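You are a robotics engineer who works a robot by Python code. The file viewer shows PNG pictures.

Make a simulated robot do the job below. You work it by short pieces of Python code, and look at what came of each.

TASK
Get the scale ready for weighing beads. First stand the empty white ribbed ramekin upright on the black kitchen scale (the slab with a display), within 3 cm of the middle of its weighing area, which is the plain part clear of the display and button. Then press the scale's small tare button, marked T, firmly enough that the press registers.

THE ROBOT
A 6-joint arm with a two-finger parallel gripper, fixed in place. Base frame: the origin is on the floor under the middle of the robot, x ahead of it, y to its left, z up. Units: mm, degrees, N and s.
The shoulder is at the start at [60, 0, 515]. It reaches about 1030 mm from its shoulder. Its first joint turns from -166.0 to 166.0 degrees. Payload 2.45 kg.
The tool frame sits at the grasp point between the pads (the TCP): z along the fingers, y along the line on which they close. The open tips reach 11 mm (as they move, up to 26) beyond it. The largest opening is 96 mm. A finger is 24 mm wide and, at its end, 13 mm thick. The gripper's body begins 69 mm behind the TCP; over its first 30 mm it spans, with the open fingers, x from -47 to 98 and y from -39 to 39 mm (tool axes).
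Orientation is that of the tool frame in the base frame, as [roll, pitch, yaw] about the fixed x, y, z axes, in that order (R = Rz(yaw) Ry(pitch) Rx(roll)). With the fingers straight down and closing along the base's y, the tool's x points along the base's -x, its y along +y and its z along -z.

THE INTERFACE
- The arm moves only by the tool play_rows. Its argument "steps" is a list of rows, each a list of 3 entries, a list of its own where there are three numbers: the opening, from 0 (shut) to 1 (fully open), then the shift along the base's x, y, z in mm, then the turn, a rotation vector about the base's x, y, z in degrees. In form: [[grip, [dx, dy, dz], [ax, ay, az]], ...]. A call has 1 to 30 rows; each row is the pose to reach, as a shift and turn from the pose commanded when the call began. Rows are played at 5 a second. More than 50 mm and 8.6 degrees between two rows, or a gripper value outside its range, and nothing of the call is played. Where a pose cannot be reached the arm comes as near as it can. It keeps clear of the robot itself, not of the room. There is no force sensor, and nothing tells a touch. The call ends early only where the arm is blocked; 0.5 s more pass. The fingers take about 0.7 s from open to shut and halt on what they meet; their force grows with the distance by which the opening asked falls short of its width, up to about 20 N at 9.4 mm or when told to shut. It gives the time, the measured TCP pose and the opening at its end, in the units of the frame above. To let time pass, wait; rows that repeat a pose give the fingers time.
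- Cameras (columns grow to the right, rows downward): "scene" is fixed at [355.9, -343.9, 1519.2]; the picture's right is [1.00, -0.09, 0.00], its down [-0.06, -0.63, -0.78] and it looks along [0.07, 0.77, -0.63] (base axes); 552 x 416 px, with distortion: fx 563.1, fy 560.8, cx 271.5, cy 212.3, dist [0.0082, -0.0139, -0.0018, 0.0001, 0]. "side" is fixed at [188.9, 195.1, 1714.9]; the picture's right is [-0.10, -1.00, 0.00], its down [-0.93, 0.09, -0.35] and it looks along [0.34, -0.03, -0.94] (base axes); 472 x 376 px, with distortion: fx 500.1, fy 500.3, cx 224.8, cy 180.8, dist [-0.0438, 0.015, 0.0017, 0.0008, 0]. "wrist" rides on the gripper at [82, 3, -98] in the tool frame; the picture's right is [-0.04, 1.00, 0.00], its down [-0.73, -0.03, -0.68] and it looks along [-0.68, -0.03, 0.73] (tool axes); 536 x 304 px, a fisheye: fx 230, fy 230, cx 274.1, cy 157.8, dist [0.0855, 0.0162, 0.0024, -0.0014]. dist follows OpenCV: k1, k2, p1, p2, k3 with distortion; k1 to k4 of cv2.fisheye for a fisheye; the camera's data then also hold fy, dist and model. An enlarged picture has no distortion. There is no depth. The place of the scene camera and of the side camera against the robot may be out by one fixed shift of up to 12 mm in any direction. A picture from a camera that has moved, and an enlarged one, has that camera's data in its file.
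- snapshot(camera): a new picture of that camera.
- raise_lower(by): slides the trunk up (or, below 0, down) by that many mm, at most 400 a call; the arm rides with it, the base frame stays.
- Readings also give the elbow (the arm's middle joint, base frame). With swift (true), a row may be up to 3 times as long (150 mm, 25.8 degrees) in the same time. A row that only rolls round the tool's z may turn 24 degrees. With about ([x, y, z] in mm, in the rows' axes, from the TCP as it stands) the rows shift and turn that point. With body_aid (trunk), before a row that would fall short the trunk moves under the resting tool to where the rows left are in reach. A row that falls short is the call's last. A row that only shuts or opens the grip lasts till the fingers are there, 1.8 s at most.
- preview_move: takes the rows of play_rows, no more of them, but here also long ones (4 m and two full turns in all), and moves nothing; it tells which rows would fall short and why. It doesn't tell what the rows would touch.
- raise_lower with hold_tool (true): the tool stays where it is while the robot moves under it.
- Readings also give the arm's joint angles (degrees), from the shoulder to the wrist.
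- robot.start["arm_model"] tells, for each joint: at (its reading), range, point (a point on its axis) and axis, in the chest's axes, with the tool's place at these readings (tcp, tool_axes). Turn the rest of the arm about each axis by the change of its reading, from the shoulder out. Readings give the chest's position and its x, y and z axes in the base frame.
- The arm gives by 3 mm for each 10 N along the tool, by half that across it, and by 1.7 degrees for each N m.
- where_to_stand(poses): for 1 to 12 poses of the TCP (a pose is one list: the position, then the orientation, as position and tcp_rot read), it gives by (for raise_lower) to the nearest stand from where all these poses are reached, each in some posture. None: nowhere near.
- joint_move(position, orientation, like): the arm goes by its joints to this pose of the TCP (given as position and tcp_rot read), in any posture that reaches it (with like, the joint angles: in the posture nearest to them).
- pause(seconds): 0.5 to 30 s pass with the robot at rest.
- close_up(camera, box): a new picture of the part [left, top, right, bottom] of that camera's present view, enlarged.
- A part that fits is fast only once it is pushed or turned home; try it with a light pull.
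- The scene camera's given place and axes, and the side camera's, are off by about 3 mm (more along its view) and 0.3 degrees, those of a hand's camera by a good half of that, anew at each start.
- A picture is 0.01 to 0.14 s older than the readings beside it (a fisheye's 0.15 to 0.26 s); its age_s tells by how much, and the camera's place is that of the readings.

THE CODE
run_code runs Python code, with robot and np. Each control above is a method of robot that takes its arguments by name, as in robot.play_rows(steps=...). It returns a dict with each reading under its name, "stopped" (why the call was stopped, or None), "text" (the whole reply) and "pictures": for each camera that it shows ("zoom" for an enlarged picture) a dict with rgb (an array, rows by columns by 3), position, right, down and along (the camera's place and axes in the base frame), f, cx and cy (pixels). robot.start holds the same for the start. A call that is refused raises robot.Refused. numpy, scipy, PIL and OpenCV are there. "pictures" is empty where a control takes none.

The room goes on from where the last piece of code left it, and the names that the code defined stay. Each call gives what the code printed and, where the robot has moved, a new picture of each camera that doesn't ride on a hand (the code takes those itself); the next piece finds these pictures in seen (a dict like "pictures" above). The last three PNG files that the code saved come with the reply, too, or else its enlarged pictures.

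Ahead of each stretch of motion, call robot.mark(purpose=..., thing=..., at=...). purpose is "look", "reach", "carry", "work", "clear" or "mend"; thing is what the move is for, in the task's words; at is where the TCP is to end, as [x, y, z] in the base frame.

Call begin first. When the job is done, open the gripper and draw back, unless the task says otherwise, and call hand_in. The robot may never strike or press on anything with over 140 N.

Request:
begin()

```text
The code runs in /workdir/runs/start0.
t: 0.0
position: [365.9, -16.0, 847.4]
tcp_rot: [180.0, 0.0, 180.0]
width: 95.9
joint angles: [3.0, -12.8, 0.0, 87.5, 0.0, 105.3, -3.0]
elbow: [5.3, 6.8, 930.8]
trunk travel left (down, up): [-50.0, 100.0]
chest position: [1.2, 0.5, 514.8]
chest axes: [[1.0, 0.0, 0.0], [0.0, 1.0, -0.0001], [0.0, 0.0001, 1.0]]
at 0 s; pictures: scene, side
```

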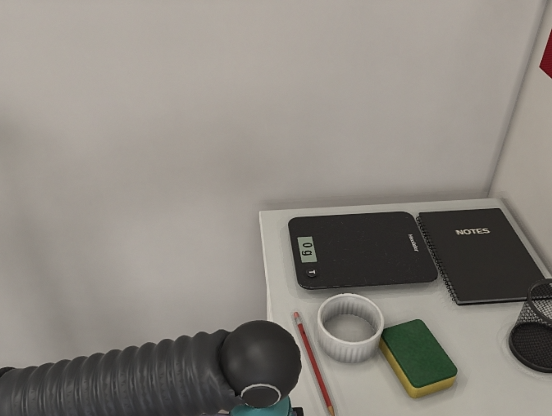

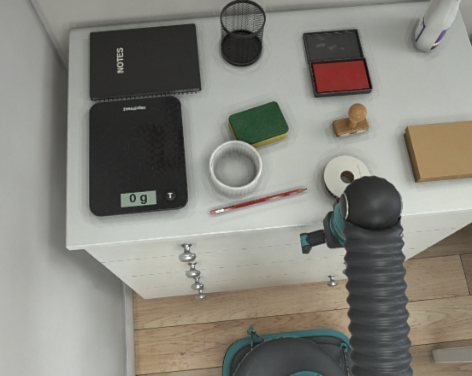

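```python
import cv2, json
from PIL import Image
print({k:v for k,v in robot.start.items() if k not in('pictures','text')})
for k,p in robot.start['pictures'].items():
    print(k,{a:(b if a!='rgb' else b.shape) for a,b in p.items()})
z1=robot.close_up(camera='scene',box=[270,190,470,340])
z2=robot.close_up(camera='side',box=[70,80,310,240])
w=robot.snapshot(camera='wrist')
for n,z in (('z1',z1),('z2',z2),('w',w)):
    for k,p in z['pictures'].items():
        print(n,k,{a:(b if a!='rgb' else b.shape) for a,b in p.items()})
        Image.fromarray(p['rgb']).save(n+'.png')
```

```text
{'stopped': None, 't': 0.0, 'position': [365.9, -16.0, 847.4], 'tcp_rot': [180.0, 0.0, 180.0], 'width': 95.9, 'joint angles': [3.0, -12.8, 0.0, 87.5, 0.0, 105.3, -3.0], 'elbow': [5.3, 6.8, 930.8], 'trunk travel left (down, up)': [-50.0, 100.0], 'chest position': [1.2, 0.5, 514.8], 'chest axes': [[1.0, 0.0, 0.0], [0.0, 1.0, -0.0001], [0.0, 0.0001, 1.0]], 'arm_model': {'at': [3.01, -12.8, 0.0, 87.54, 0.0, 105.27, -3.01], 'range': [[-164.0, 164.0], [-84.0, 118.0], [0.0, 0.0], [2.0, 147.0], [-164.0, 164.0], [-115.0, 115.0], [-172.0, 172.0]], 'point': [[60.0, 0.0, -174.9], [60.0, 0.0, 0.1], [32.4, 1.4, 121.8], [6.9, 2.7, 414.6], [114.8, -3.0, 485.6], [366.3, -16.2, 554.3], [366.3, -16.2, 484.3]], 'axis': [[0.0, 0.0001, -1.0], [0.0526, 0.9986, 0.0001], [0.0, 0.0, 0.0], [0.0526, 0.9986, 0.0001], [0.9634, -0.0508, 0.2633], [0.0526, 0.9986, 0.0], [-0.0001, 0.0, -1.0]], 'slides': [False, False, False, False, False, False, False], 'tcp': [366.3, -16.2, 332.7], 'tool_axes': [[-1.0, 0.0, 0.0001], [0.0, 1.0, 0.0], [-0.0001, 0.0, -1.0]]}}
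scene {'position': array([ 355.9, -343.9, 1519.2]), 'right': array([ 0.996 , -0.0895,  0.    ]), 'down': array([-0.0564, -0.6279, -0.7763]), 'along': array([ 0.0695,  0.7732, -0.6304]), 'f': 563.1, 'cx': 271.5, 'cy': 212.3, 'fy': 560.8, 'dist': array([ 0.0082, -0.0139, -0.0018,  0.0001,  0.    ]), 'model': 'radial', 'age_s': 0.023, 'rgb': (416, 552, 3)}
wrist {'position': array([284.6, -13.1, 944.8]), 'right': array([3.900e-02, 9.992e-01, 2.000e-04]), 'down': array([ 0.7333, -0.0287,  0.6793]), 'along': array([ 0.6788, -0.0264, -0.7338]), 'f': 230.0, 'cx': 274.1, 'cy': 157.8, 'fy': 230.0, 'dist': array([ 0.0855,  0.0162,  0.0024, -0.0014]), 'model': 'fisheye', 'age_s': 0.211, 'rgb': (304, 536, 3)}
side {'position': array([ 188.9,  195.1, 1714.9]), 'right': array([-0.0984, -0.9951,  0.    ]), 'down': array([-0.9339,  0.0924, -0.3453]), 'along': array([ 0.3437, -0.034 , -0.9385]), 'f': 500.1, 'cx': 224.8, 'cy': 180.8, 'fy': 500.3, 'dist': array([-0.0438,  0.015 ,  0.0017,  0.0008,  0.    ]), 'model': 'radial', 'age_s': 0.049, 'rgb': (376, 472, 3)}
z1 zoom {'position': array([ 355.9, -343.9, 1519.2]), 'right': array([ 0.996 , -0.0895,  0.    ]), 'down': array([-0.0564, -0.6279, -0.7763]), 'along': array([ 0.0695,  0.7732, -0.6304]), 'f': 1554.5, 'cx': 4.0, 'cy': 62.2, 'age_s': 0.023, 'rgb': (417, 552, 3)}
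z2 zoom {'position': array([ 188.9,  195.1, 1714.9]), 'right': array([-0.0984, -0.9951,  0.    ]), 'down': array([-0.9339,  0.0924, -0.3453]), 'along': array([ 0.3437, -0.034 , -0.9385]), 'f': 978.0, 'cx': 304.8, 'cy': 229.4, 'age_s': 0.049, 'rgb': (376, 472, 3)}
w wrist {'position': array([284.6, -13.1, 944.8]), 'right': array([3.900e-02, 9.992e-01, 2.000e-04]), 'down': array([ 0.7333, -0.0287,  0.6793]), 'along': array([ 0.6788, -0.0264, -0.7338]), 'f': 230.0, 'cx': 274.1, 'cy': 157.8, 'fy': 230.0, 'dist': array([ 0.0855,  0.0162,  0.0024, -0.0014]), 'model': 'fisheye', 'age_s': 0.211, 'rgb': (304, 536, 3)}
at 0 s; pictures: z1.png, z2.png, w.png
```

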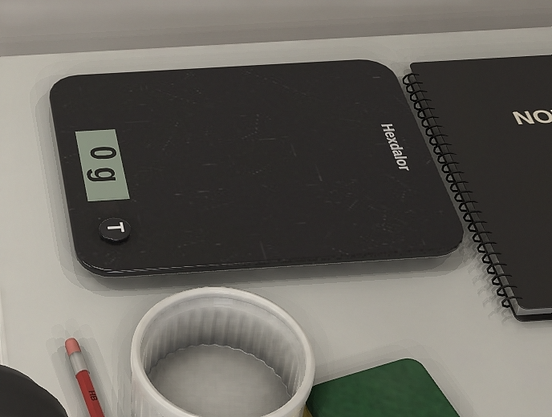

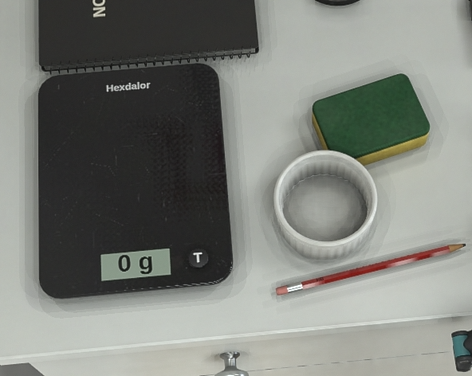

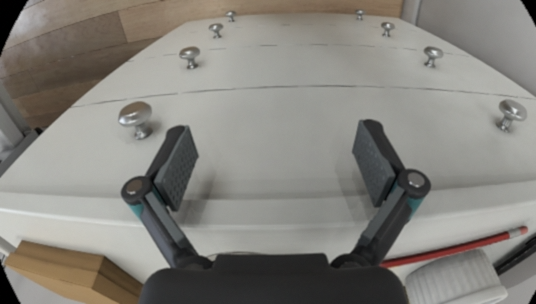

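```python
def cu(cam,box,name):
    z=robot.close_up(camera=cam,box=box)
    p=z['pictures']['zoom']
    im=Image.fromarray(p['rgb']); im=im.resize((im.width*2,im.height*2),Image.LANCZOS); im.save(name+'.png')
    print(name,{a:(b if a!='rgb' else b.shape) for a,b in p.items() if a in('f','cx','cy','rgb')})
    return p
A=cu('scene',[295,280,415,370],'a')
B=cu('side',[190,125,290,205],'b')
```

```text
a {'f': 2589.8, 'cx': -108.3, 'cy': -312.6, 'rgb': (417, 552, 3)}
b {'f': 2348.6, 'cx': 164.5, 'cy': 262.4, 'rgb': (376, 472, 3)}
at 0 s; pictures: a.png, b.png
```

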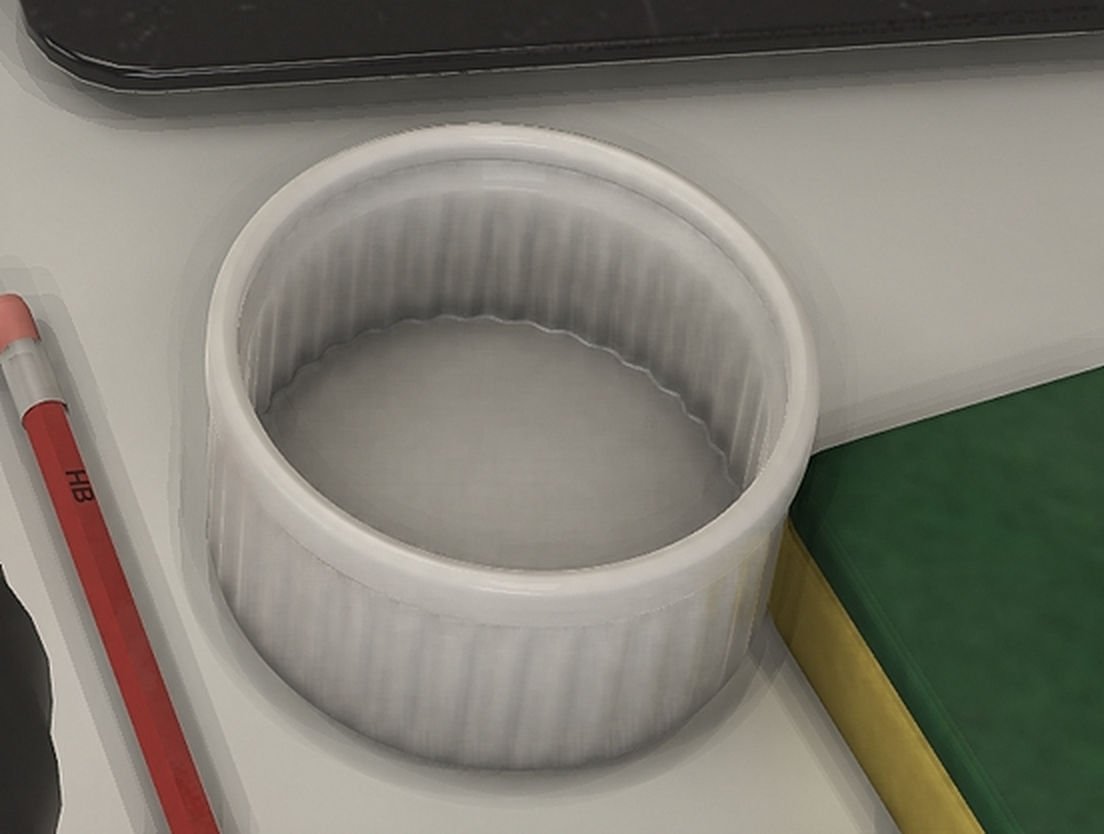

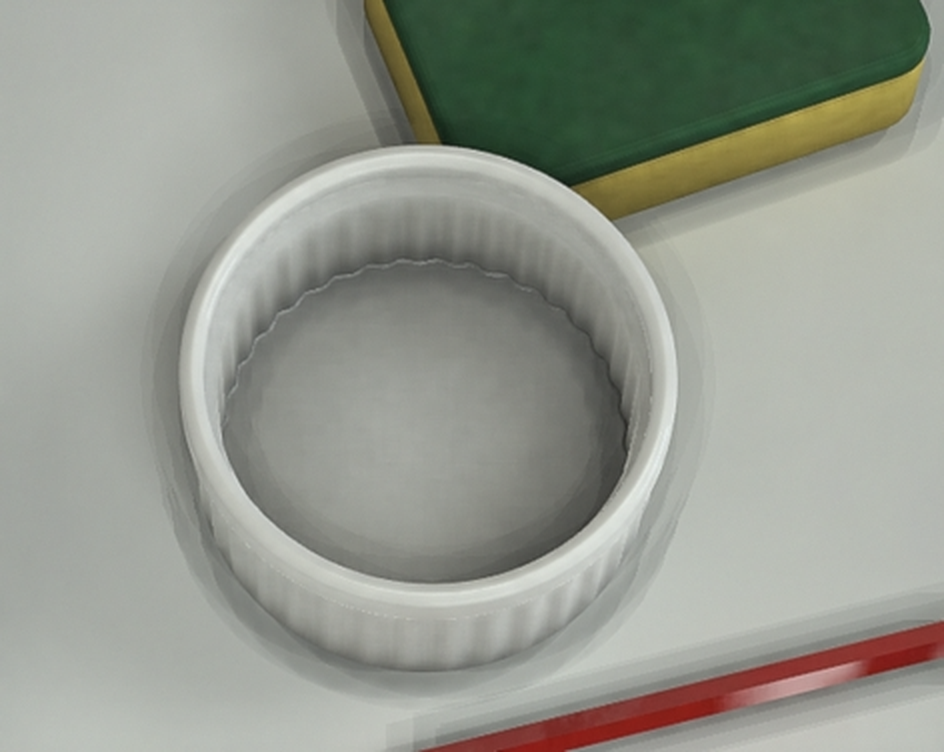

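```python
C=cu('scene',[280,190,450,318],'c')
D=cu('side',[60,85,230,221],'d')
```

```text
c {'f': 1826.4, 'cx': -27.4, 'cy': 72.5, 'rgb': (417, 552, 3)}
d {'f': 1374.8, 'cx': 457.0, 'cy': 265.4, 'rgb': (376, 472, 3)}
at 0 s; pictures: c.png, d.png
```

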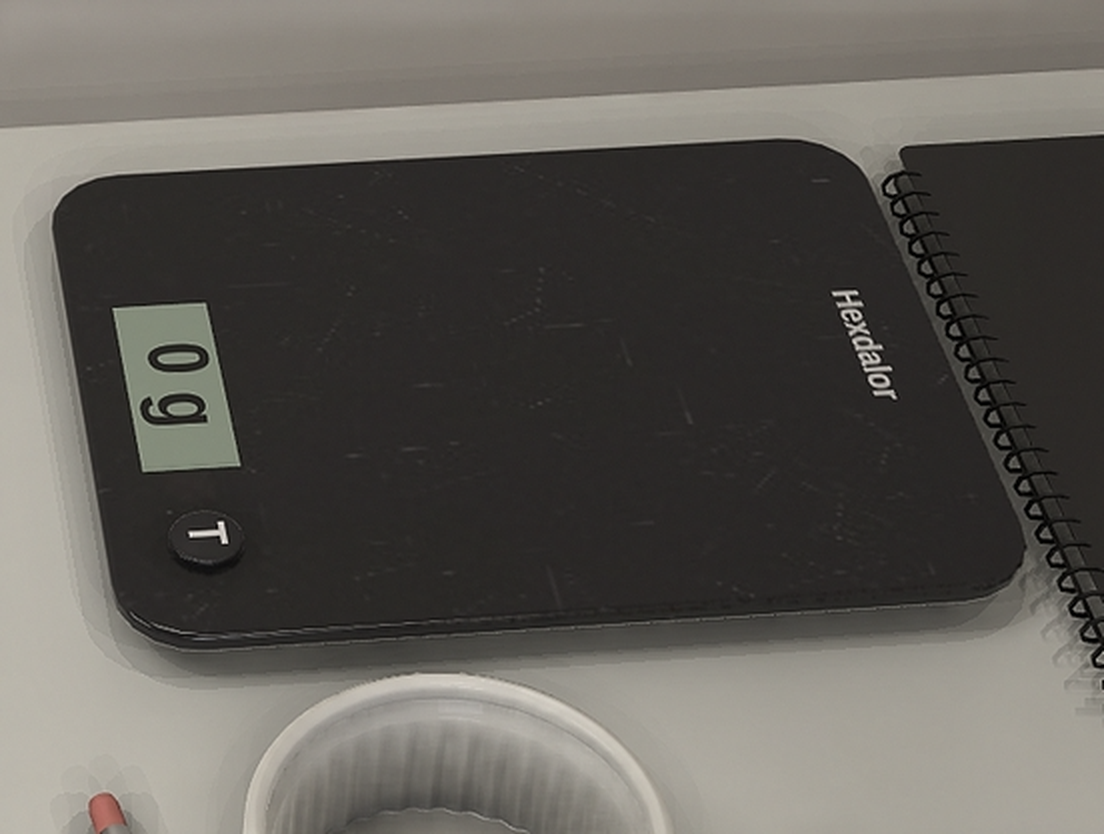

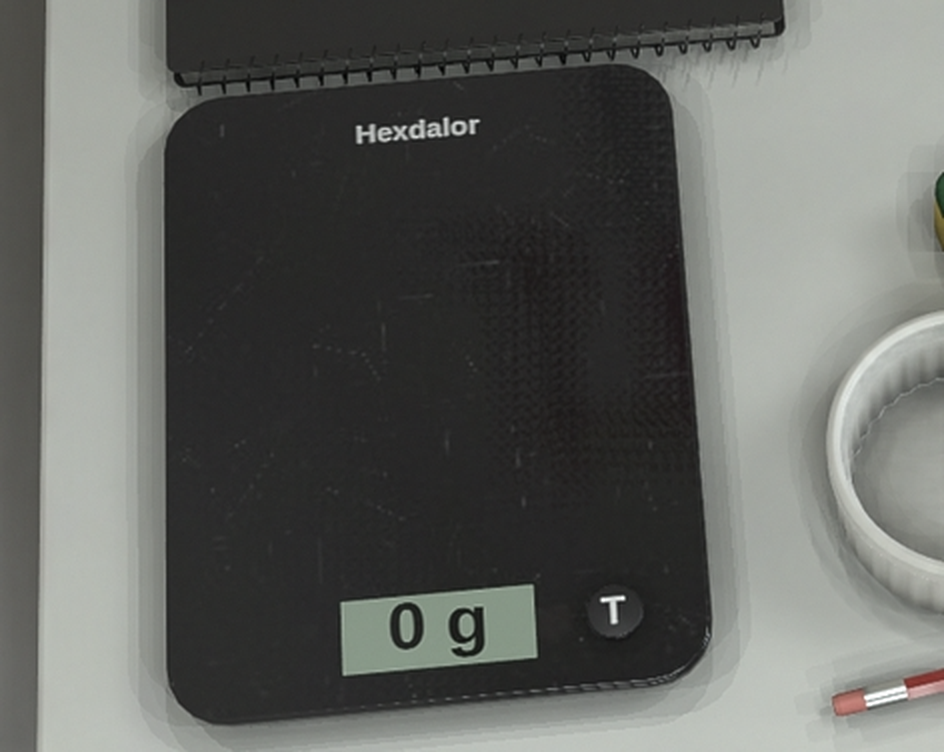

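```python
from scipy.optimize import least_squares
from scipy.spatial.transform import Rotation as Rot
def ray(p,u,v,s=2):
    u=(u+.5)/s-.5; v=(v+.5)/s-.5
    if p.get('model')=='fisheye':
        K=np.array([[p['f'],0,p['cx']],[0,p['fy'],p['cy']],[0,0,1.]])
        x,y=cv2.fisheye.undistortPoints(np.array([[[u,v]]],float),K,np.array(p['dist'],float))[0,0]
    elif p.get('model')=='radial':
        K=np.array([[p['f'],0,p['cx']],[0,p['fy'],p['cy']],[0,0,1.]])
        x,y=cv2.undistortPoints(np.array([[[u,v]]],float),K,np.array(p['dist'],float))[0,0]
    else:
        x=(u-p['cx'])/p['f']; y=(v-p['cy'])/p['f']
    d=p['right']*x+p['down']*y+p['along']
    return np.array(p['position']),d/np.linalg.norm(d)
def tri(*rs):
    M=np.zeros((3,3));b=np.zeros(3)
    for o,d in rs:
        P=np.eye(3)-np.outer(d,d);M+=P;b+=P@o
    X=np.linalg.solve(M,b)
    return X,[round(float(np.linalg.norm(np.cross(X-o,d))),1) for o,d in rs]
def onz(r,z):
    o,d=r; return o+d*(z-o[2])/d[2]
def proj(p,X,s=2):
    X=np.atleast_2d(X)-p['position']
    c=np.stack([X@p['right'],X@p['down'],X@p['along']],1)
    if p.get('model')=='fisheye':
        K=np.array([[p['f'],0,p['cx']],[0,p['fy'],p['cy']],[0,0,1.]])
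        uv=cv2.fisheye.projectPoints(c[None],np.zeros(3),np.zeros(3),K,np.array(p['dist'],float))[0][0]
    elif p.get('model')=='radial':
        K=np.array([[p['f'],0,p['cx']],[0,p['fy'],p['cy']],[0,0,1.]])
        uv=cv2.projectPoints(c,np.zeros(3),np.zeros(3),K,np.array(p['dist'],float))[0][:,0]
    else:
        uv=np.stack([c[:,0]/c[:,2]*p['f']+p['cx'],c[:,1]/c[:,2]*p['f']+p['cy']],1)
    return (uv+.5)*s-.5
np.set_printoptions(precision=1,suppress=True)
pairs={'dispNL':((113,308),(343,676)),'dispFL':((206,303),(341,602)),'dispFR':((241,466),(534,585)),'dispNR':((142,472),(537,658)),
'T':((207,534),(613,609)),'H':((845,293),(358,135)),'r':((885,398),(478,125)),'eraser':((103,795),(834,705))}
for k,(a,b) in pairs.items():
    print(k,tri(ray(C,*a),ray(D,*b)))
# rim outer silhouettes
ra=[(206,365),(222,275),(280,195),(380,140),(490,123),(600,140),(700,195),(780,280),(819,390)]
rb=[(180,380),(195,295),(250,210),(330,160),(420,144),(520,162),(600,212),(660,295),(679,380)]
ia=[(237,340),(260,420),(320,495),(420,552),(540,571),(650,553),(740,495),(789,390),(490,159)]
ib=[(204,370),(222,460),(290,540),(430,583),(560,545),(630,465),(652,380)]
def fit(pts,p,z):
    P=np.array([onz(ray(p,*q),z) for q in pts])
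    r=least_squares(lambda c:np.hypot(P[:,0]-c[0],P[:,1]-c[1])-c[2],[P[:,0].mean(),P[:,1].mean(),40])
    return r.x,np.abs(r.fun).max()
for z in (830,840,850,860,870,880):
    print(z,fit(ra,A,z),fit(rb,B,z),fit(ia,A,z),fit(ib,B,z))
```

```text
dispNL (array([459.4, 347.1, 898.5]), [1.6, 1.6])
dispFL (array([483.6, 347. , 898.5]), [1.4, 1.4])
dispFR (array([483.2, 286.5, 899. ]), [1.5, 1.5])
dispNR (array([459. , 286.8, 898.9]), [1.5, 1.5])
T (array([471.5, 262. , 901.5]), [1.1, 1.1])
H (array([648.1, 336.9, 897.9]), [1.0, 1.0])
r (array([646.9, 296.6, 898.9]), [0.7, 0.7])
eraser (array([438.4, 196.2, 887.3]), [1.7, 1.7])
830 (array([532.2, 226.3,  51.8]), np.float64(0.975377419532002)) (array([544.3, 139.9,  50.6]), np.float64(0.4685221274579163)) (array([532., 225.,  46.]), np.float64(1.0733583988409805)) (array([543.9, 140. ,  45.5]), np.float64(0.18510228223887992))
840 (array([529.7, 218.1,  51. ]), np.float64(0.9612251069361619)) (array([540.3, 140.5,  50. ]), np.float64(0.46322749334648705)) (array([529.4, 216.8,  45.3]), np.float64(1.0577844231622393)) (array([539.9, 140.6,  45. ]), np.float64(0.18301049474911935))
850 (array([527.1, 209.8,  50.3]), np.float64(0.9470727943561172)) (array([536.3, 141.1,  49.4]), np.float64(0.4579328599473058)) (array([526.9, 208.5,  44.7]), np.float64(1.042210446834531)) (array([535.9, 141.3,  44.5]), np.float64(0.18091870712202507))
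860 (array([524.6, 201.5,  49.5]), np.float64(0.9329204819664483)) (array([532.3, 141.7,  48.9]), np.float64(0.4526382265612128)) (array([524.3, 200.3,  44. ]), np.float64(1.0266364707855686)) (array([531.9, 141.9,  44. ]), np.float64(0.17882691982806875))
870 (array([522. , 193.2,  48.8]), np.float64(0.9187681681970687)) (array([528.3, 142.4,  48.3]), np.float64(0.44734359368312226)) (array([521.8, 192. ,  43.3]), np.float64(1.0110624944005906)) (array([527.9, 142.5,  43.5]), np.float64(0.1767351321862165))
880 (array([519.4, 185. ,  48. ]), np.float64(0.9046158548528282)) (array([524.3, 143. ,  47.7]), np.float64(0.44204895930219124)) (array([519.2, 183.8,  42.7]), np.float64(0.9954885186518965)) (array([523.9, 143.1,  43. ]), np.float64(0.17464334449687868))
at 0 s; pictures: none, as the robot has not moved
```

```python
for z in (920,925,930,935,940):
    print(z,[fit(*a,z)[0] for a in ((ra,A),(rb,B),(ia,A),(ib,B))])
# bottom outer contours
ba=[(222,590),(270,665),(380,740),(530,771),(650,745),(740,665)]
bb=[(240,580),(320,643),(430,671),(530,645),(600,590)]
fa=[(270,405),(330,348),(410,320),(480,316),(560,331),(650,375),(710,440),(735,485)]
fb=[(228,400),(258,335),(320,282),(410,261),(500,275),(580,333),(622,410)]
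for z in (875,880,885,890,895):
    print(z,[fit(*a,z)[0] for a in ((ba,A),(bb,B),(fa,A),(fb,B))])
print('scale outline')
for q in [(165,160),(168,680),(230,722),(660,678),(710,630),(672,110),(620,65),(220,97)]:
    print(onz(ray(D,*q),899))
for q in [(53,230),(113,595),(200,634),(970,585),(1022,530),(870,185),(780,139),(110,176)]:
    print(onz(ray(C,*q),899))
S=robot.start['pictures']
print('table edge')
for q in [(66,248),(200,231),(320,214),(70,30)]:
    print(onz(ray(S['side'],*q,s=1),883))
for q in [(259,211),(267,320),(497,199)]:
    print(onz(ray(S['scene'],*q,s=1),883))
print('sponge')
for q in [(229,119),(274,101),(288,128),(243,145)]:
    print(onz(ray(S['side'],*q,s=1),910))
E=cu('side',[215,165,455,356],'e')
```

```text
920 [array([509.2, 151.9,  45. ]), array([508.2, 145.5,  45.4]), array([509. , 150.7,  40. ]), array([507.8, 145.6,  40.9])]
925 [array([507.9, 147.7,  44.7]), array([506.2, 145.8,  45.1]), array([507.7, 146.6,  39.7]), array([505.8, 145.9,  40.7])]
930 [array([506.7, 143.6,  44.3]), array([504.2, 146.1,  44.9]), array([506.4, 142.5,  39.3]), array([503.8, 146.2,  40.4])]
935 [array([505.4, 139.5,  43.9]), array([502.2, 146.4,  44.6]), array([505.2, 138.4,  39. ]), array([501.8, 146.5,  40.1])]
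940 [array([504.1, 135.3,  43.5]), array([500.2, 146.7,  44.3]), array([503.9, 134.2,  38.7]), array([499.8, 146.9,  39.9])]
875 [array([510. , 152.7,  43. ]), array([508.5, 145.4,  42.8]), array([511.2, 158.3,  38.7]), array([510.9, 145.4,  38.9])]
880 [array([508.8, 148.8,  42.6]), array([506.6, 145.7,  42.6]), array([510. , 154.4,  38.4]), array([509. , 145.7,  38.6])]
885 [array([507.6, 145. ,  42.3]), array([504.7, 145.9,  42.3]), array([508.8, 150.5,  38.1]), array([507.1, 146. ,  38.4])]
890 [array([506.4, 141.1,  42. ]), array([502.8, 146.2,  42.1]), array([507.6, 146.6,  37.8]), array([505.2, 146.3,  38.2])]
895 [array([505.2, 137.2,  41.6]), array([500.9, 146.5,  41.8]), array([506.4, 142.7,  37.5]), array([503.2, 146.6,  37.9])]
scale outline
[643.2 400.7 899. ]
[461.6 400.7 899. ]
[446.1 381.7 899. ]
[447.2 248.8 899. ]
[461.3 232.3 899. ]
[645.4 231.6 899. ]
[664.2 247.9 899. ]
[665.2 382.2 899. ]
[449.1 379.3 899. ]
[448.3 247.2 899. ]
[466.8 233.  899. ]
[649.  232.4 899. ]
[666.9 249.  899. ]
[667.5 378.2 899. ]
[648.8 399.4 899. ]
[466.7 400.  899. ]
table edge
[399.4 445.2 883. ]
[406.8 216.2 883. ]
[416.4   6.9 883. ]
[846.7 443.6 883. ]
[404.  442.1 883. ]
[397.3 189.2 883. ]
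[843.5 437.6 883. ]
sponge
[600.8 146.8 910. ]
[629.3  61.3 910. ]
[572.6  43.7 910. ]
[547.4 127.4 910. ]
e {'f': 972.9, 'cx': 19.2, 'cy': 31.8, 'rgb': (376, 472, 3)}
at 0 s; pictures: e.png
```

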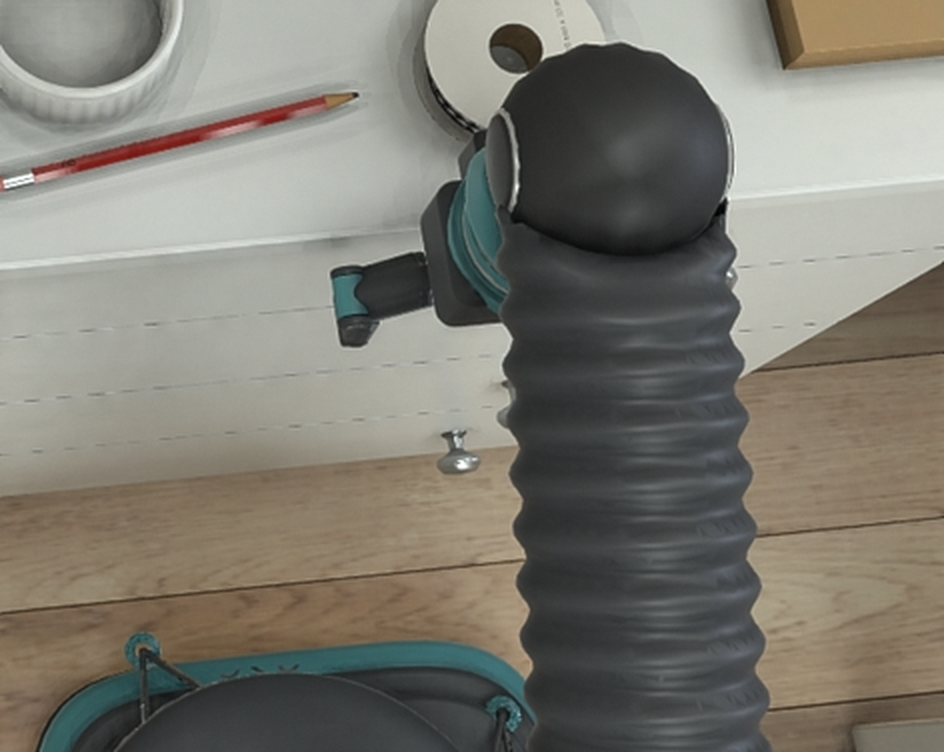

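```python
R0=np.diag([-1.,1,-1])
def ori(az,t): return Rot.from_euler('z',az,degrees=True).as_matrix()@Rot.from_euler('y',-t,degrees=True).as_matrix()@R0
def rpy(R): return [float(a) for a in Rot.from_matrix(R).as_euler('xyz',degrees=True)]
for t in (0,10,15,20,25,30):
    poses=[[506,146,915]+rpy(ori(15,t)),[485,140,985]+rpy(ori(15,t)),[574,316,932]+rpy(ori(30,t)),[574,316,965]+rpy(ori(30,t)),[550,300,1000]+rpy(ori(30,t))]
    try: print(t,robot.where_to_stand(poses=poses)['text'])
    except Exception as e: print(t,e)
W0=robot.snapshot(camera='wrist')['pictures']['wrist']
im=Image.fromarray(W0['rgb']); im.resize((im.width*3,im.height*3),Image.LANCZOS).save('w0.png')
F=cu('wrist',[400,190,536,304],'f')
```

```text
0 by: None
10 by: None
15 by: None
20 by: None
25 by: None
30 by: None
f {'f': 268.9, 'cx': -41.0, 'cy': -41.0, 'rgb': (536, 536, 3)}
at 0 s; pictures: scene, side, w0.png, f.png
```

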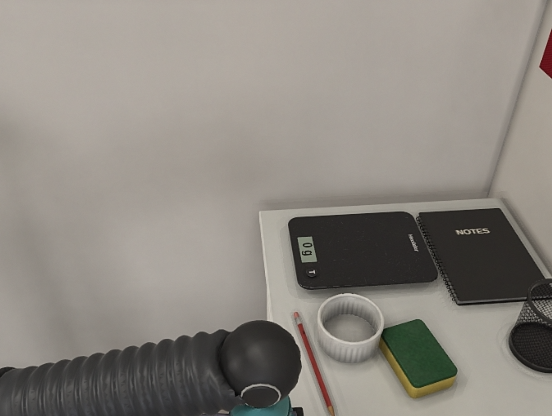

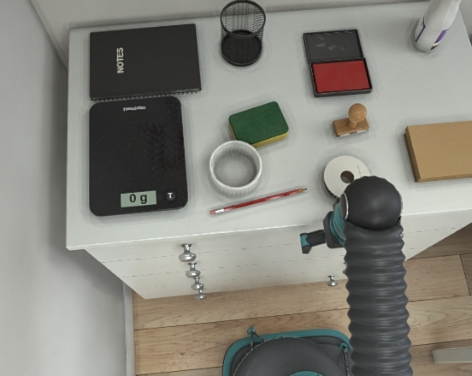

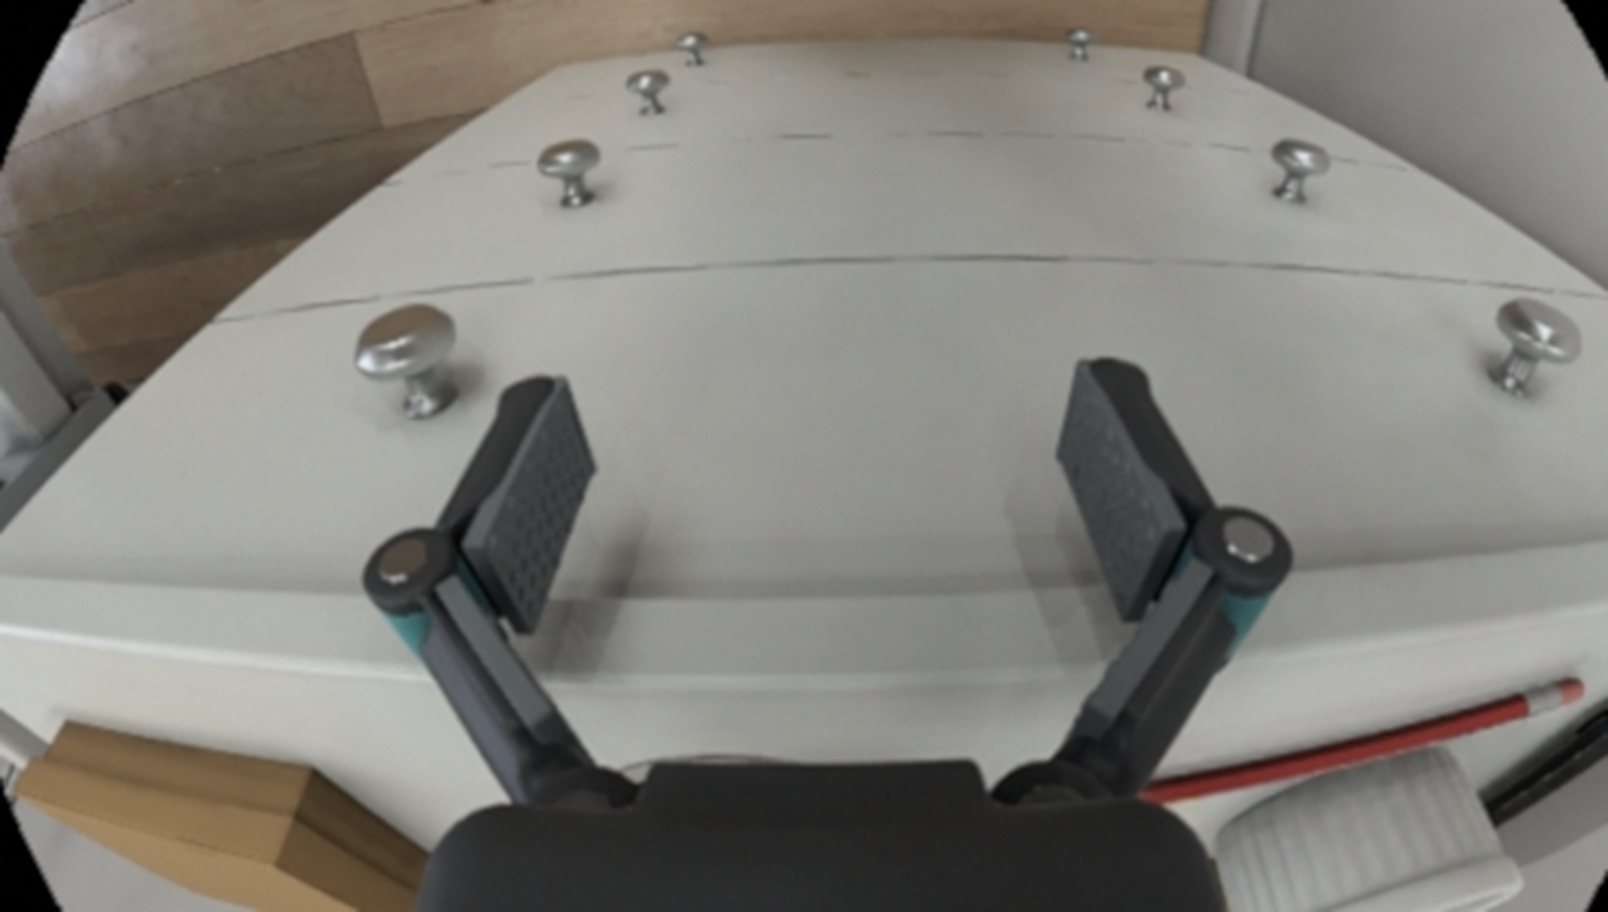

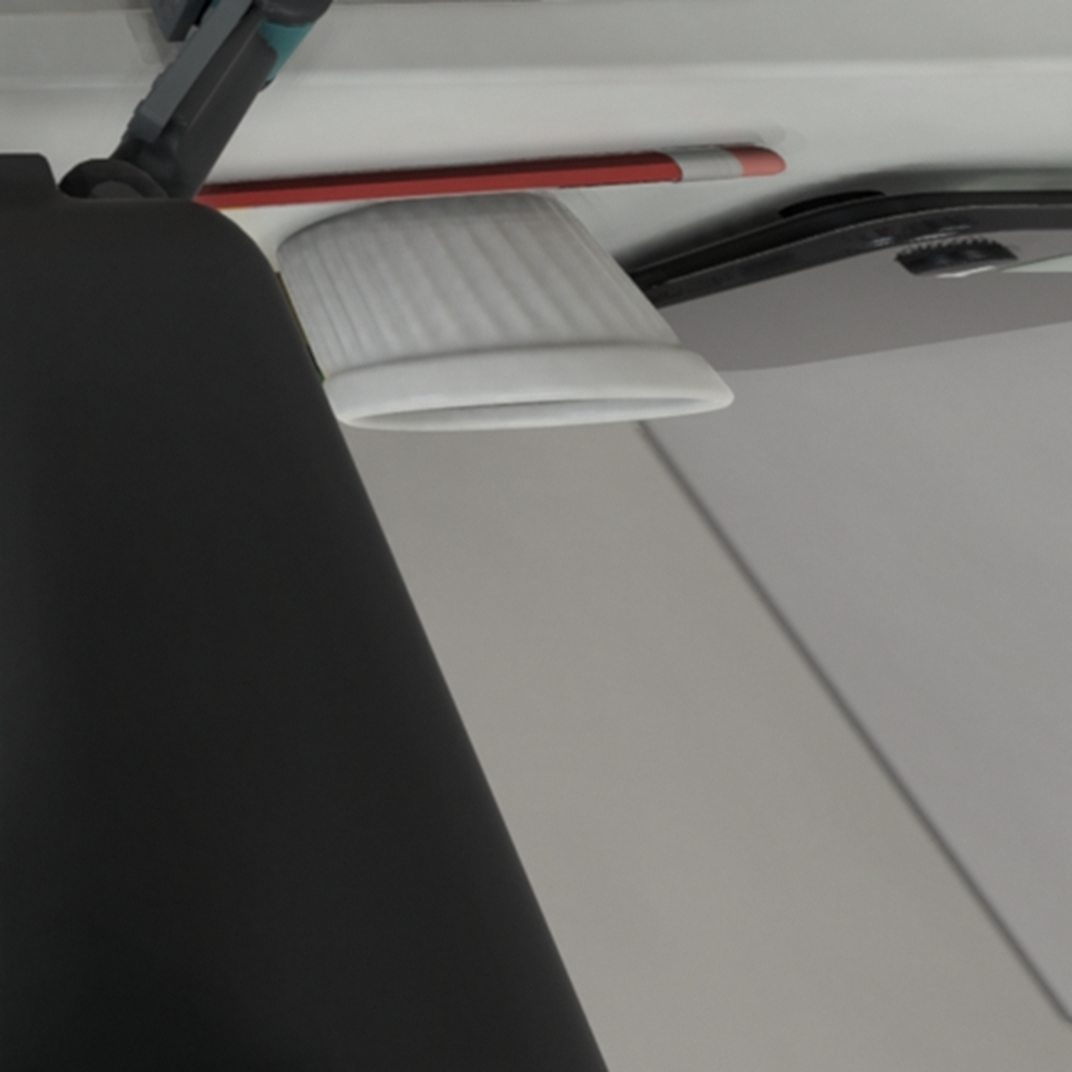

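```python
am=robot.start['arm_model']
def fk(q,trunk=0):
    T=np.eye(4)
    for i in range(7):
        ax=np.array(am['axis'][i]); 
        if np.linalg.norm(ax)<.5: continue
        p=np.array(am['point'][i]); R=Rot.from_rotvec(ax/np.linalg.norm(ax)*np.radians(q[i]-am['at'][i])).as_matrix()
        M=np.eye(4);M[:3,:3]=R;M[:3,3]=p-R@p;T=T@M
    P=T[:3,:3]@np.array(am['tcp'])+T[:3,3]+np.array([0,0,514.8+trunk])
    return P,T[:3,:3]@R0
def ik(P,R,trunk=100,q0=None):
    idx=[0,1,3,4,5,6]
    q0=np.array(am['at'] if q0 is None else q0,float)
    def f(x):
        q=q0.copy();q[idx]=x;p,r=fk(q,trunk)
        return np.r_[p-P,Rot.from_matrix(r@R.T).as_rotvec()*200]
    r=least_squares(f,q0[idx]);q=q0.copy();q[idx]=r.x
    return q,round(float(np.abs(r.fun).max()),1)
for t in (0,20,30,35,40,45):
    print('tilt',t)
    for P,az in (([506,146,915],15),([485,140,985],15),([574,316,932],30),([574,316,965],30),([550,300,1000],30),([471,262,927],30),([471,262,960],30)):
        print('  ',P,ik(np.array(P,float),ori(az,t)),robot.where_to_stand(poses=[P+rpy(ori(az,t))])['text'])
print('eraser',tri(ray(C,103,795),ray(D,834,705)),proj(F,[438.4,196.2,887.3]), tri(ray(C,103,795),ray(D,834,705),ray(F,783,163)))
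print('T',proj(F,[471.5,262,901.5]))
def ony(r,y):
    o,d=r; return o+d*(y-o[1])/d[1]
P0=np.array(robot.start['position'])
for q in [(567,378),(596,467),(530,632),(478,548)]: print(R0.T@(ony(ray(W0,*q,s=3),-16-48)-P0))
for q in [(1079,361),(1056,457),(1123,620),(1172,531)]: print(R0.T@(ony(ray(W0,*q,s=3),-16+48)-P0))
```

```text
tilt 0
   [506, 146, 915] (array([-18.1,   8.5,   0. ,  69.9,   0. , 101.6,   3.1]), 0.0) by: None
   [485, 140, 985] (array([-18.2,   9.9,   0. ,  56.8,   0. , 113.3,   3.2]), 0.0) by: None
   [574, 316, 932] (array([-31.6,  42.6,   0. ,  11.4,   0. , 125.2,   1.6]), 2.1) by: None
   [574, 316, 965] (array([-31.6,  40.4,   0. ,  11.4,   0. , 124.3,   1.6]), 11.6) by: None
   [550, 300, 1000] (array([-31.5,  37.1,   0. ,  11.4,   0. , 127. ,   1.5]), 14.2) by: None
   [471, 262, 927] (array([-32.5,  12. ,   0. ,  63.4,   0. , 104.6,   2.5]), 0.0) by: None
   [471, 262, 960] (array([-32.5,  14.5,   0. ,  54.7,   0. , 110.8,   2.5]), 0.0) by: None
tilt 20
   [506, 146, 915] (array([-18.7,  -3. ,   0. ,  85.3,  -1.3,  77.7,   3.8]), 0.0) by: 0.0
   [485, 140, 985] (array([-18.9,  -2.6,   0. ,  73.9,  -1.3,  88.7,   3.7]), 0.0) by: None
   [574, 316, 932] (array([-31.8,  18.4,   0. ,  55.8,  -0.6,  85.8,   1.8]), 0.0) by: None
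   [574, 316, 965] (array([-31.8,  21.4,   0. ,  45.8,  -0.6,  92.8,   1.7]), 0.0) by: None
   [550, 300, 1000] (array([-31.7,  19.8,   0. ,  42.2,  -0.6,  98. ,   1.5]), 0.0) by: None
   [471, 262, 927] (array([-33. ,   0. ,   0. ,  80.3,  -1. ,  79.8,   3. ]), 0.0) by: 0.0
   [471, 262, 960] (array([-33. ,   1.6,   0. ,  73.3,  -1. ,  85.1,   2.9]), 0.0) by: None
tilt 30
   [506, 146, 915] (array([-19.1,  -8.2,   0. ,  93.1,  -2.3,  65.3,   4.5]), 0.0) by: 0.0
   [485, 140, 985] (array([-19.3,  -8.4,   0. ,  82.3,  -2.2,  76.1,   4.3]), 0.0) by: 0.0
   [574, 316, 932] (array([-31.9,  11.5,   0. ,  67.9,  -1. ,  70.5,   2. ]), 0.0) by: None
   [574, 316, 965] (array([-32. ,  13.4,   0. ,  60.2,  -1. ,  76.4,   1.9]), 0.0) by: None
   [550, 300, 1000] (array([-31.8,  11.3,   0. ,  57.4,  -0.9,  81.3,   1.7]), 0.0) by: None
   [471, 262, 927] (array([-33.3,  -5.4,   0. ,  88.5,  -1.8,  67. ,   3.5]), 0.0) by: 0.0
   [471, 262, 960] (array([-33.3,  -4.2,   0. ,  82.1,  -1.7,  72.1,   3.4]), 0.0) by: 0.0
tilt 35
   [506, 146, 915] (array([-19.3, -10.7,   0. ,  96.9,  -2.9,  58.9,   5. ]), 0.0) by: 0.0
   [485, 140, 985] (array([-19.5, -11.1,   0. ,  86.5,  -2.8,  69.7,   4.7]), 0.0) by: 0.0
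   [574, 316, 932] (array([-32. ,   8.6,   0. ,  73.4,  -1.3,  63.1,   2.2]), 0.0) by: None
   [574, 316, 965] (array([-32. ,  10.1,   0. ,  66.3,  -1.2,  68.6,   2.1]), 0.0) by: None
   [550, 300, 1000] (array([-31.9,   7.8,   0. ,  63.7,  -1.1,  73.5,   1.9]), 0.0) by: None
   [471, 262, 927] (array([-33.4,  -8. ,   0. ,  92.5,  -2.2,  60.5,   3.9]), 0.0) by: 0.0
   [471, 262, 960] (array([-33.4,  -6.8,   0. ,  86.4,  -2.1,  65.5,   3.7]), 0.0) by: 0.0
tilt 40
   [506, 146, 915] (array([-19.5, -13. ,   0. , 100.7,  -3.6,  52.5,   5.7]), 0.0) by: 0.0
   [485, 140, 985] (array([-19.8, -13.7,   0. ,  90.5,  -3.4,  63.3,   5.2]), 0.0) by: 0.0
   [574, 316, 932] (array([-32.1,   5.9,   0. ,  78.5,  -1.6,  55.6,   2.5]), 0.0) by: 0.0
   [574, 316, 965] (array([-32.1,   7.2,   0. ,  71.9,  -1.5,  61. ,   2.3]), 0.0) by: None
   [550, 300, 1000] (array([-32. ,   4.7,   0. ,  69.5,  -1.4,  65.9,   2.1]), 0.0) by: None
   [471, 262, 927] (array([-33.6, -10.3,   0. ,  96.5,  -2.8,  53.9,   4.4]), 0.0) by: 0.0
   [471, 262, 960] (array([-33.6,  -9.4,   0. ,  90.6,  -2.7,  58.8,   4.1]), 0.0) by: 0.0
tilt 45
   [506, 146, 915] (array([-19.7, -15.2,   0. , 104.5,  -4.6,  45.9,   6.6]), 0.0) by: 0.0
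   [485, 140, 985] (array([-20. , -16.1,   0. ,  94.6,  -4.2,  56.7,   5.8]), 0.0) by: 0.0
   [574, 316, 932] (array([-32.1,   3.5,   0. ,  83.3,  -2. ,  48.2,   2.9]), 0.0) by: 0.0
   [574, 316, 965] (array([-32.1,   4.5,   0. ,  77.1,  -1.9,  53.4,   2.6]), 0.0) by: 0.0
   [550, 300, 1000] (array([-32. ,   1.9,   0. ,  74.8,  -1.7,  58.3,   2.3]), 0.0) by: None
   [471, 262, 927] (array([-33.7, -12.5,   0. , 100.4,  -3.6,  47.2,   5.1]), 0.0) by: 0.0
   [471, 262, 960] (array([-33.7, -11.7,   0. ,  94.7,  -3.3,  52.1,   4.7]), 0.0) by: 0.0
eraser (array([438.4, 196.2, 887.3]), [1.7, 1.7]) [[738.6 176.7]] (array([436.3, 198.3, 886.7]), [4.0, 2.4, 5.5])
T [[920.9 272.9]]
[ 11.9 -48.    6.4]
[-10.6 -48.    6.2]
[ -6.9 -48.  -37.5]
[ 14.4 -48.  -38.2]
[11.  48.   7.8]
[-13.3  48.    8.1]
[ -9.5  48.  -36.1]
[ 13.8  48.  -37.9]
at 0 s; pictures: scene, side
```

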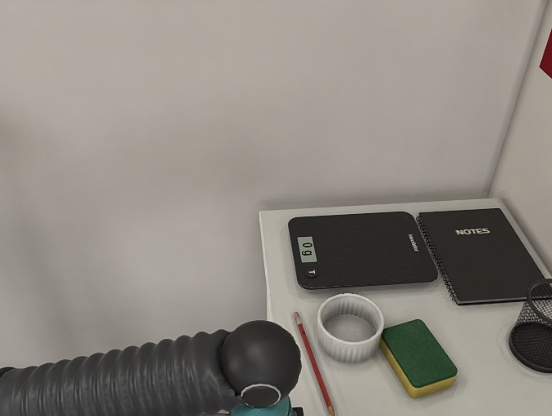

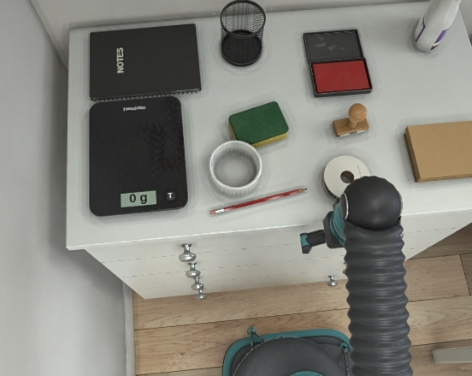

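```python
robot.mark(purpose='reach',thing='white ribbed ramekin',at=[366,-16,947])
r=robot.raise_lower(by=100)
print(r['text'])
W1=robot.snapshot(camera='wrist')['pictures']['wrist']
im=Image.fromarray(W1['rgb']); im.resize((im.width*3,im.height*3),Image.LANCZOS).save('w1.png')
G=cu('wrist',[370,110,536,276],'g')
```

```text
t: 1.8
position: [366.2, -14.8, 946.2]
tcp_rot: [180.0, 0.0, 180.0]
width: 95.9
joint angles: [2.9, -12.8, 0.0, 87.7, 0.0, 105.2, -2.9]
elbow: [5.3, 3.2, 1027.8]
trunk travel left (down, up): [-150.0, 0.0]
chest position: [0.9, 0.3, 614.7]
chest axes: [[1.0, 0.0, 0.0], [0.0, 1.0, -0.0001], [0.0, 0.0001, 1.0]]
g {'f': 389.0, 'cx': -170.6, 'cy': 167.9, 'rgb': (536, 536, 3)}
at 2 s; pictures: scene, side, w1.png, g.png
```

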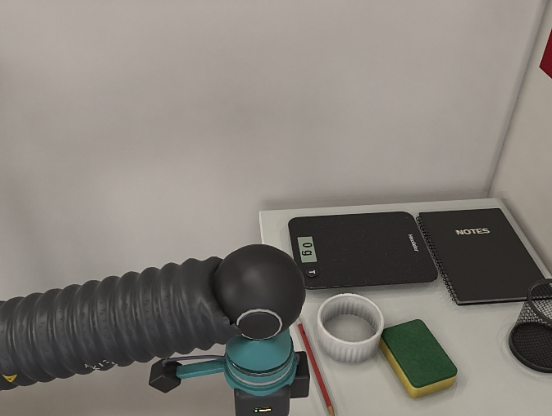

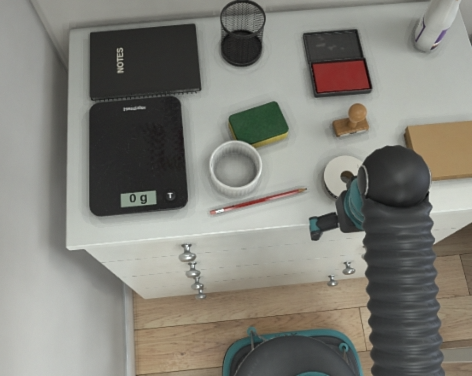

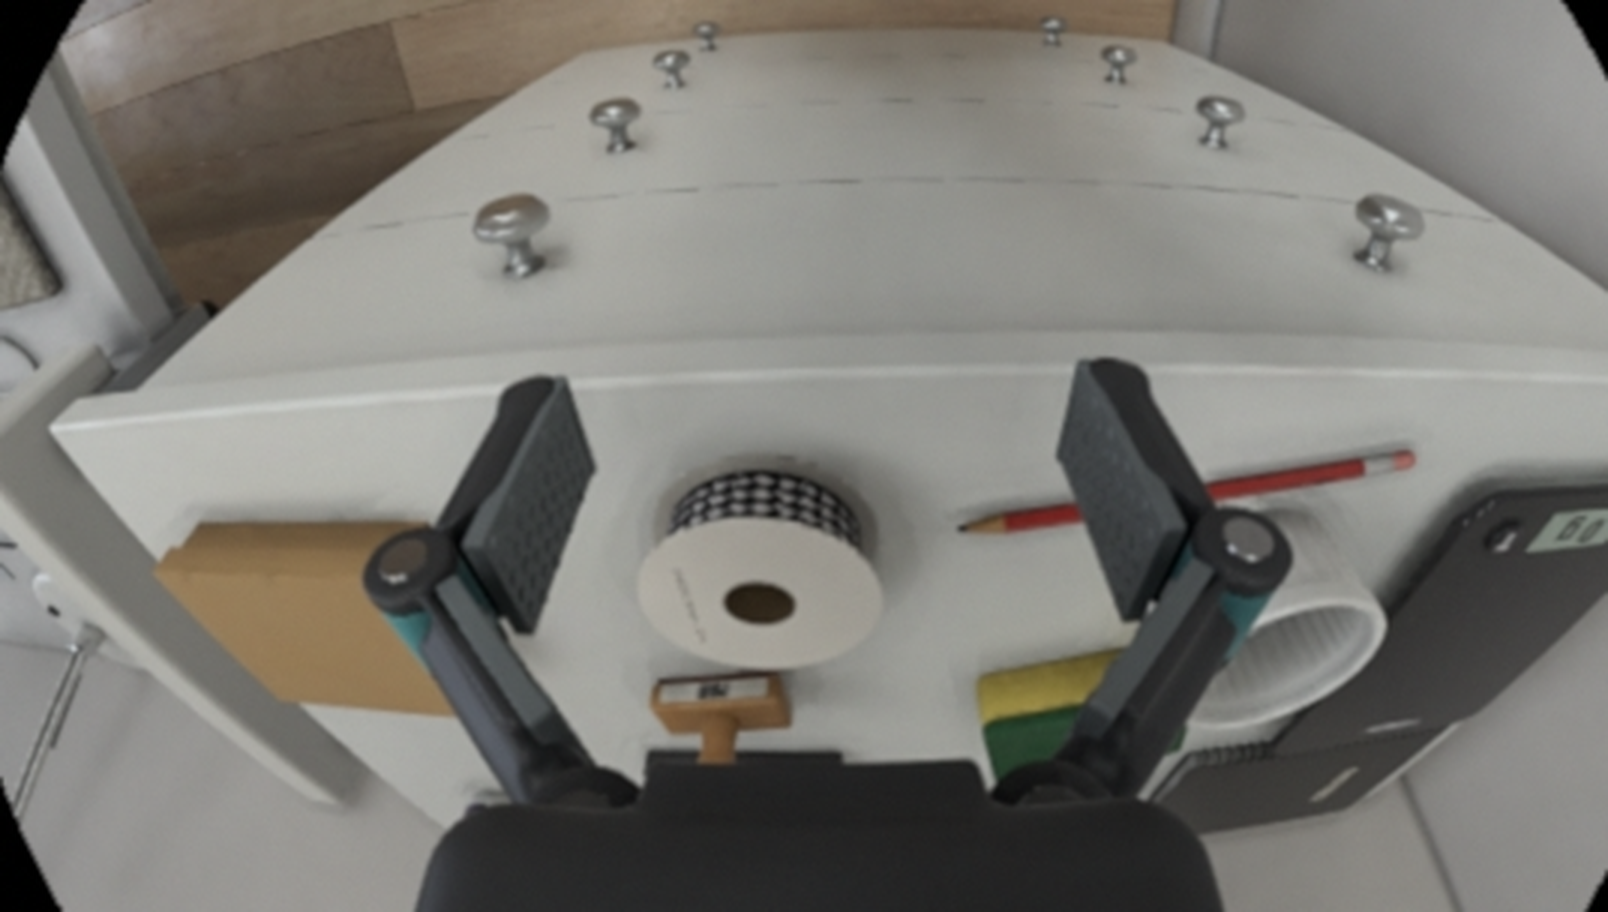

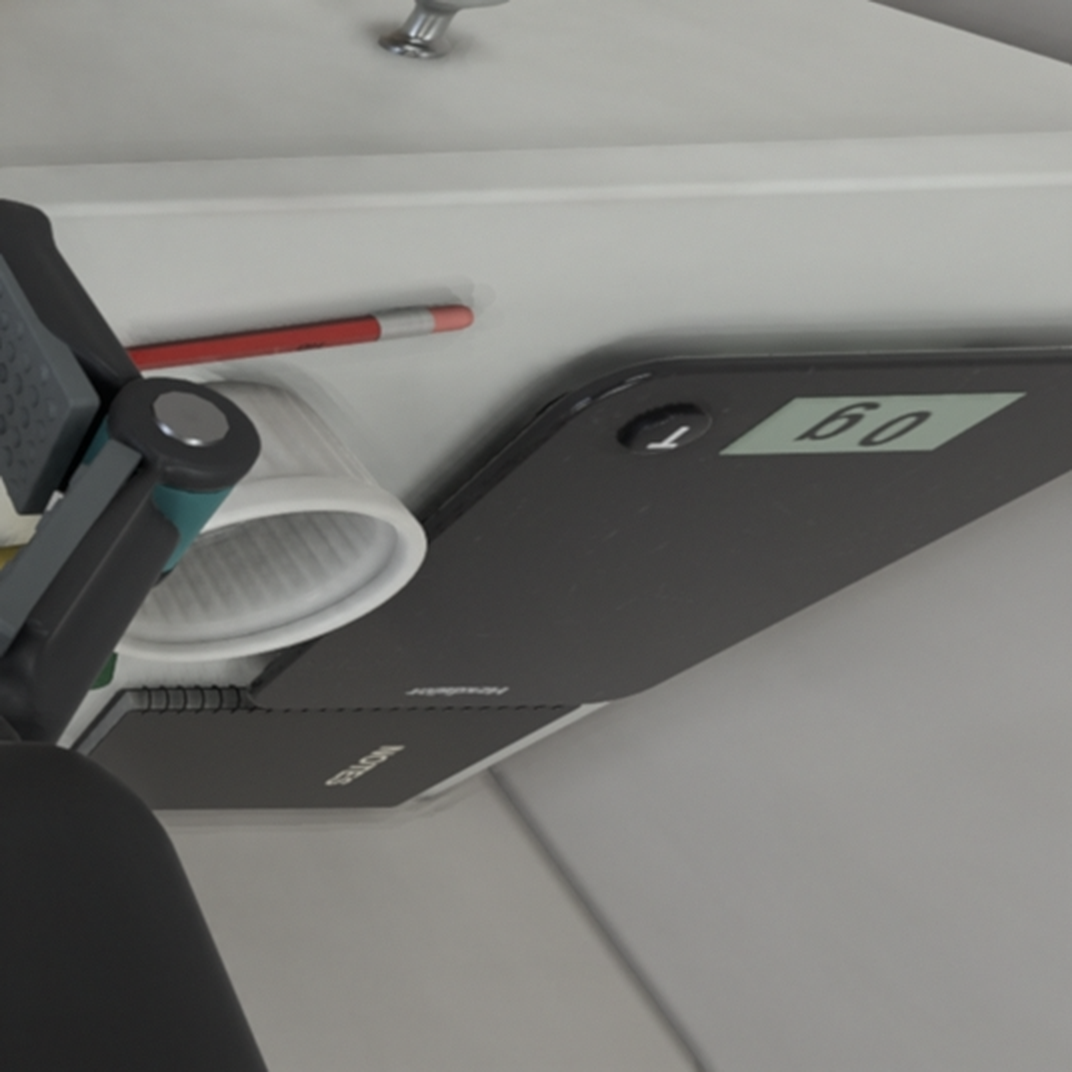

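```python
X={k:tri(ray(C,*a),ray(D,*b))[0] for k,(a,b) in pairs.items()}
X['tip']=tri(ray(E,358,95),ray(S['scene'],333.5,417,s=1))[0]; X['tip']=onz(ray(E,358,95),887)
obs=[('dispNL',G,(1026,392),2),('dispFL',G,(934,450),2),('dispFR',G,(719,454),2),('dispNR',G,(792,397),2),('T',G,(668,437),2),('eraser',G,(472,316),2),('eraser',F,(783,163),2),('tip',W1,(957,528),3),('H',G,(505,690),2),('r',G,(409,692),2)]
def res(s):
    out=[]
    for k,p,uv,sc in obs:
        o,d=ray(p,*uv,s=sc); out+=list(np.cross(X[k]+s-o,d))
    return out
rr=least_squares(res,[0,0,0]); print(rr.x, np.array(rr.fun).reshape(-1,3)); sh=rr.x
print('eraser wrist only',tri(ray(G,472,316),ray(F,783,163)),X['eraser'])

def cur():
    return np.array(last['position'],float),Rot.from_euler('xyz',last['tcp_rot'],degrees=True).as_matrix()
last=r
def mkrows(P0,Rr0,plist):
    return [[float(g),[float(a) for a in (np.array(P)-P0)],[float(a) for a in Rot.from_matrix(R@Rr0.T).as_rotvec(degrees=True)]] for g,P,R in plist]
Pc,Rc=cur()
for t in (20,25,30):
    pl=[(1,[470,140,985],ori(15,t)),(1,[500,150,915],ori(15,t)),(.8,[500,150,960],ori(15,t)),(.8,[568,320,965],ori(30,t)),(.8,[568,320,932],ori(30,t)),(1,[545,308,990],ori(30,t)),(0,[466,266,965],ori(30,0)),(0,[466,266,922],ori(30,0))]
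    print(t,robot.preview_move(steps=mkrows(Pc,Rc,pl))['text'])
```

```text
[-7.3  1.9  2. ] [[ 0.3 -0.3 -0.5]
 [ 0.8 -0.5 -0.2]
 [ 0.3 -0.3 -0.1]
 [-0.3 -0.2 -0.8]
 [-0.3 -0.2 -0.9]
 [-0.5  0.8  0.7]
 [-1.4  1.3  1.3]
 [-0.2  0.7 -0.1]
 [ 1.  -0.7  0.7]
 [ 0.3 -0.5 -0.3]]
eraser wrist only (array([431.7, 200.8, 886.8]), [0.3, 0.3]) [438.4 196.2 887.3]
20 every row is in reach
25 every row is in reach
30 every row is in reach
at 2 s; pictures: scene, side
```

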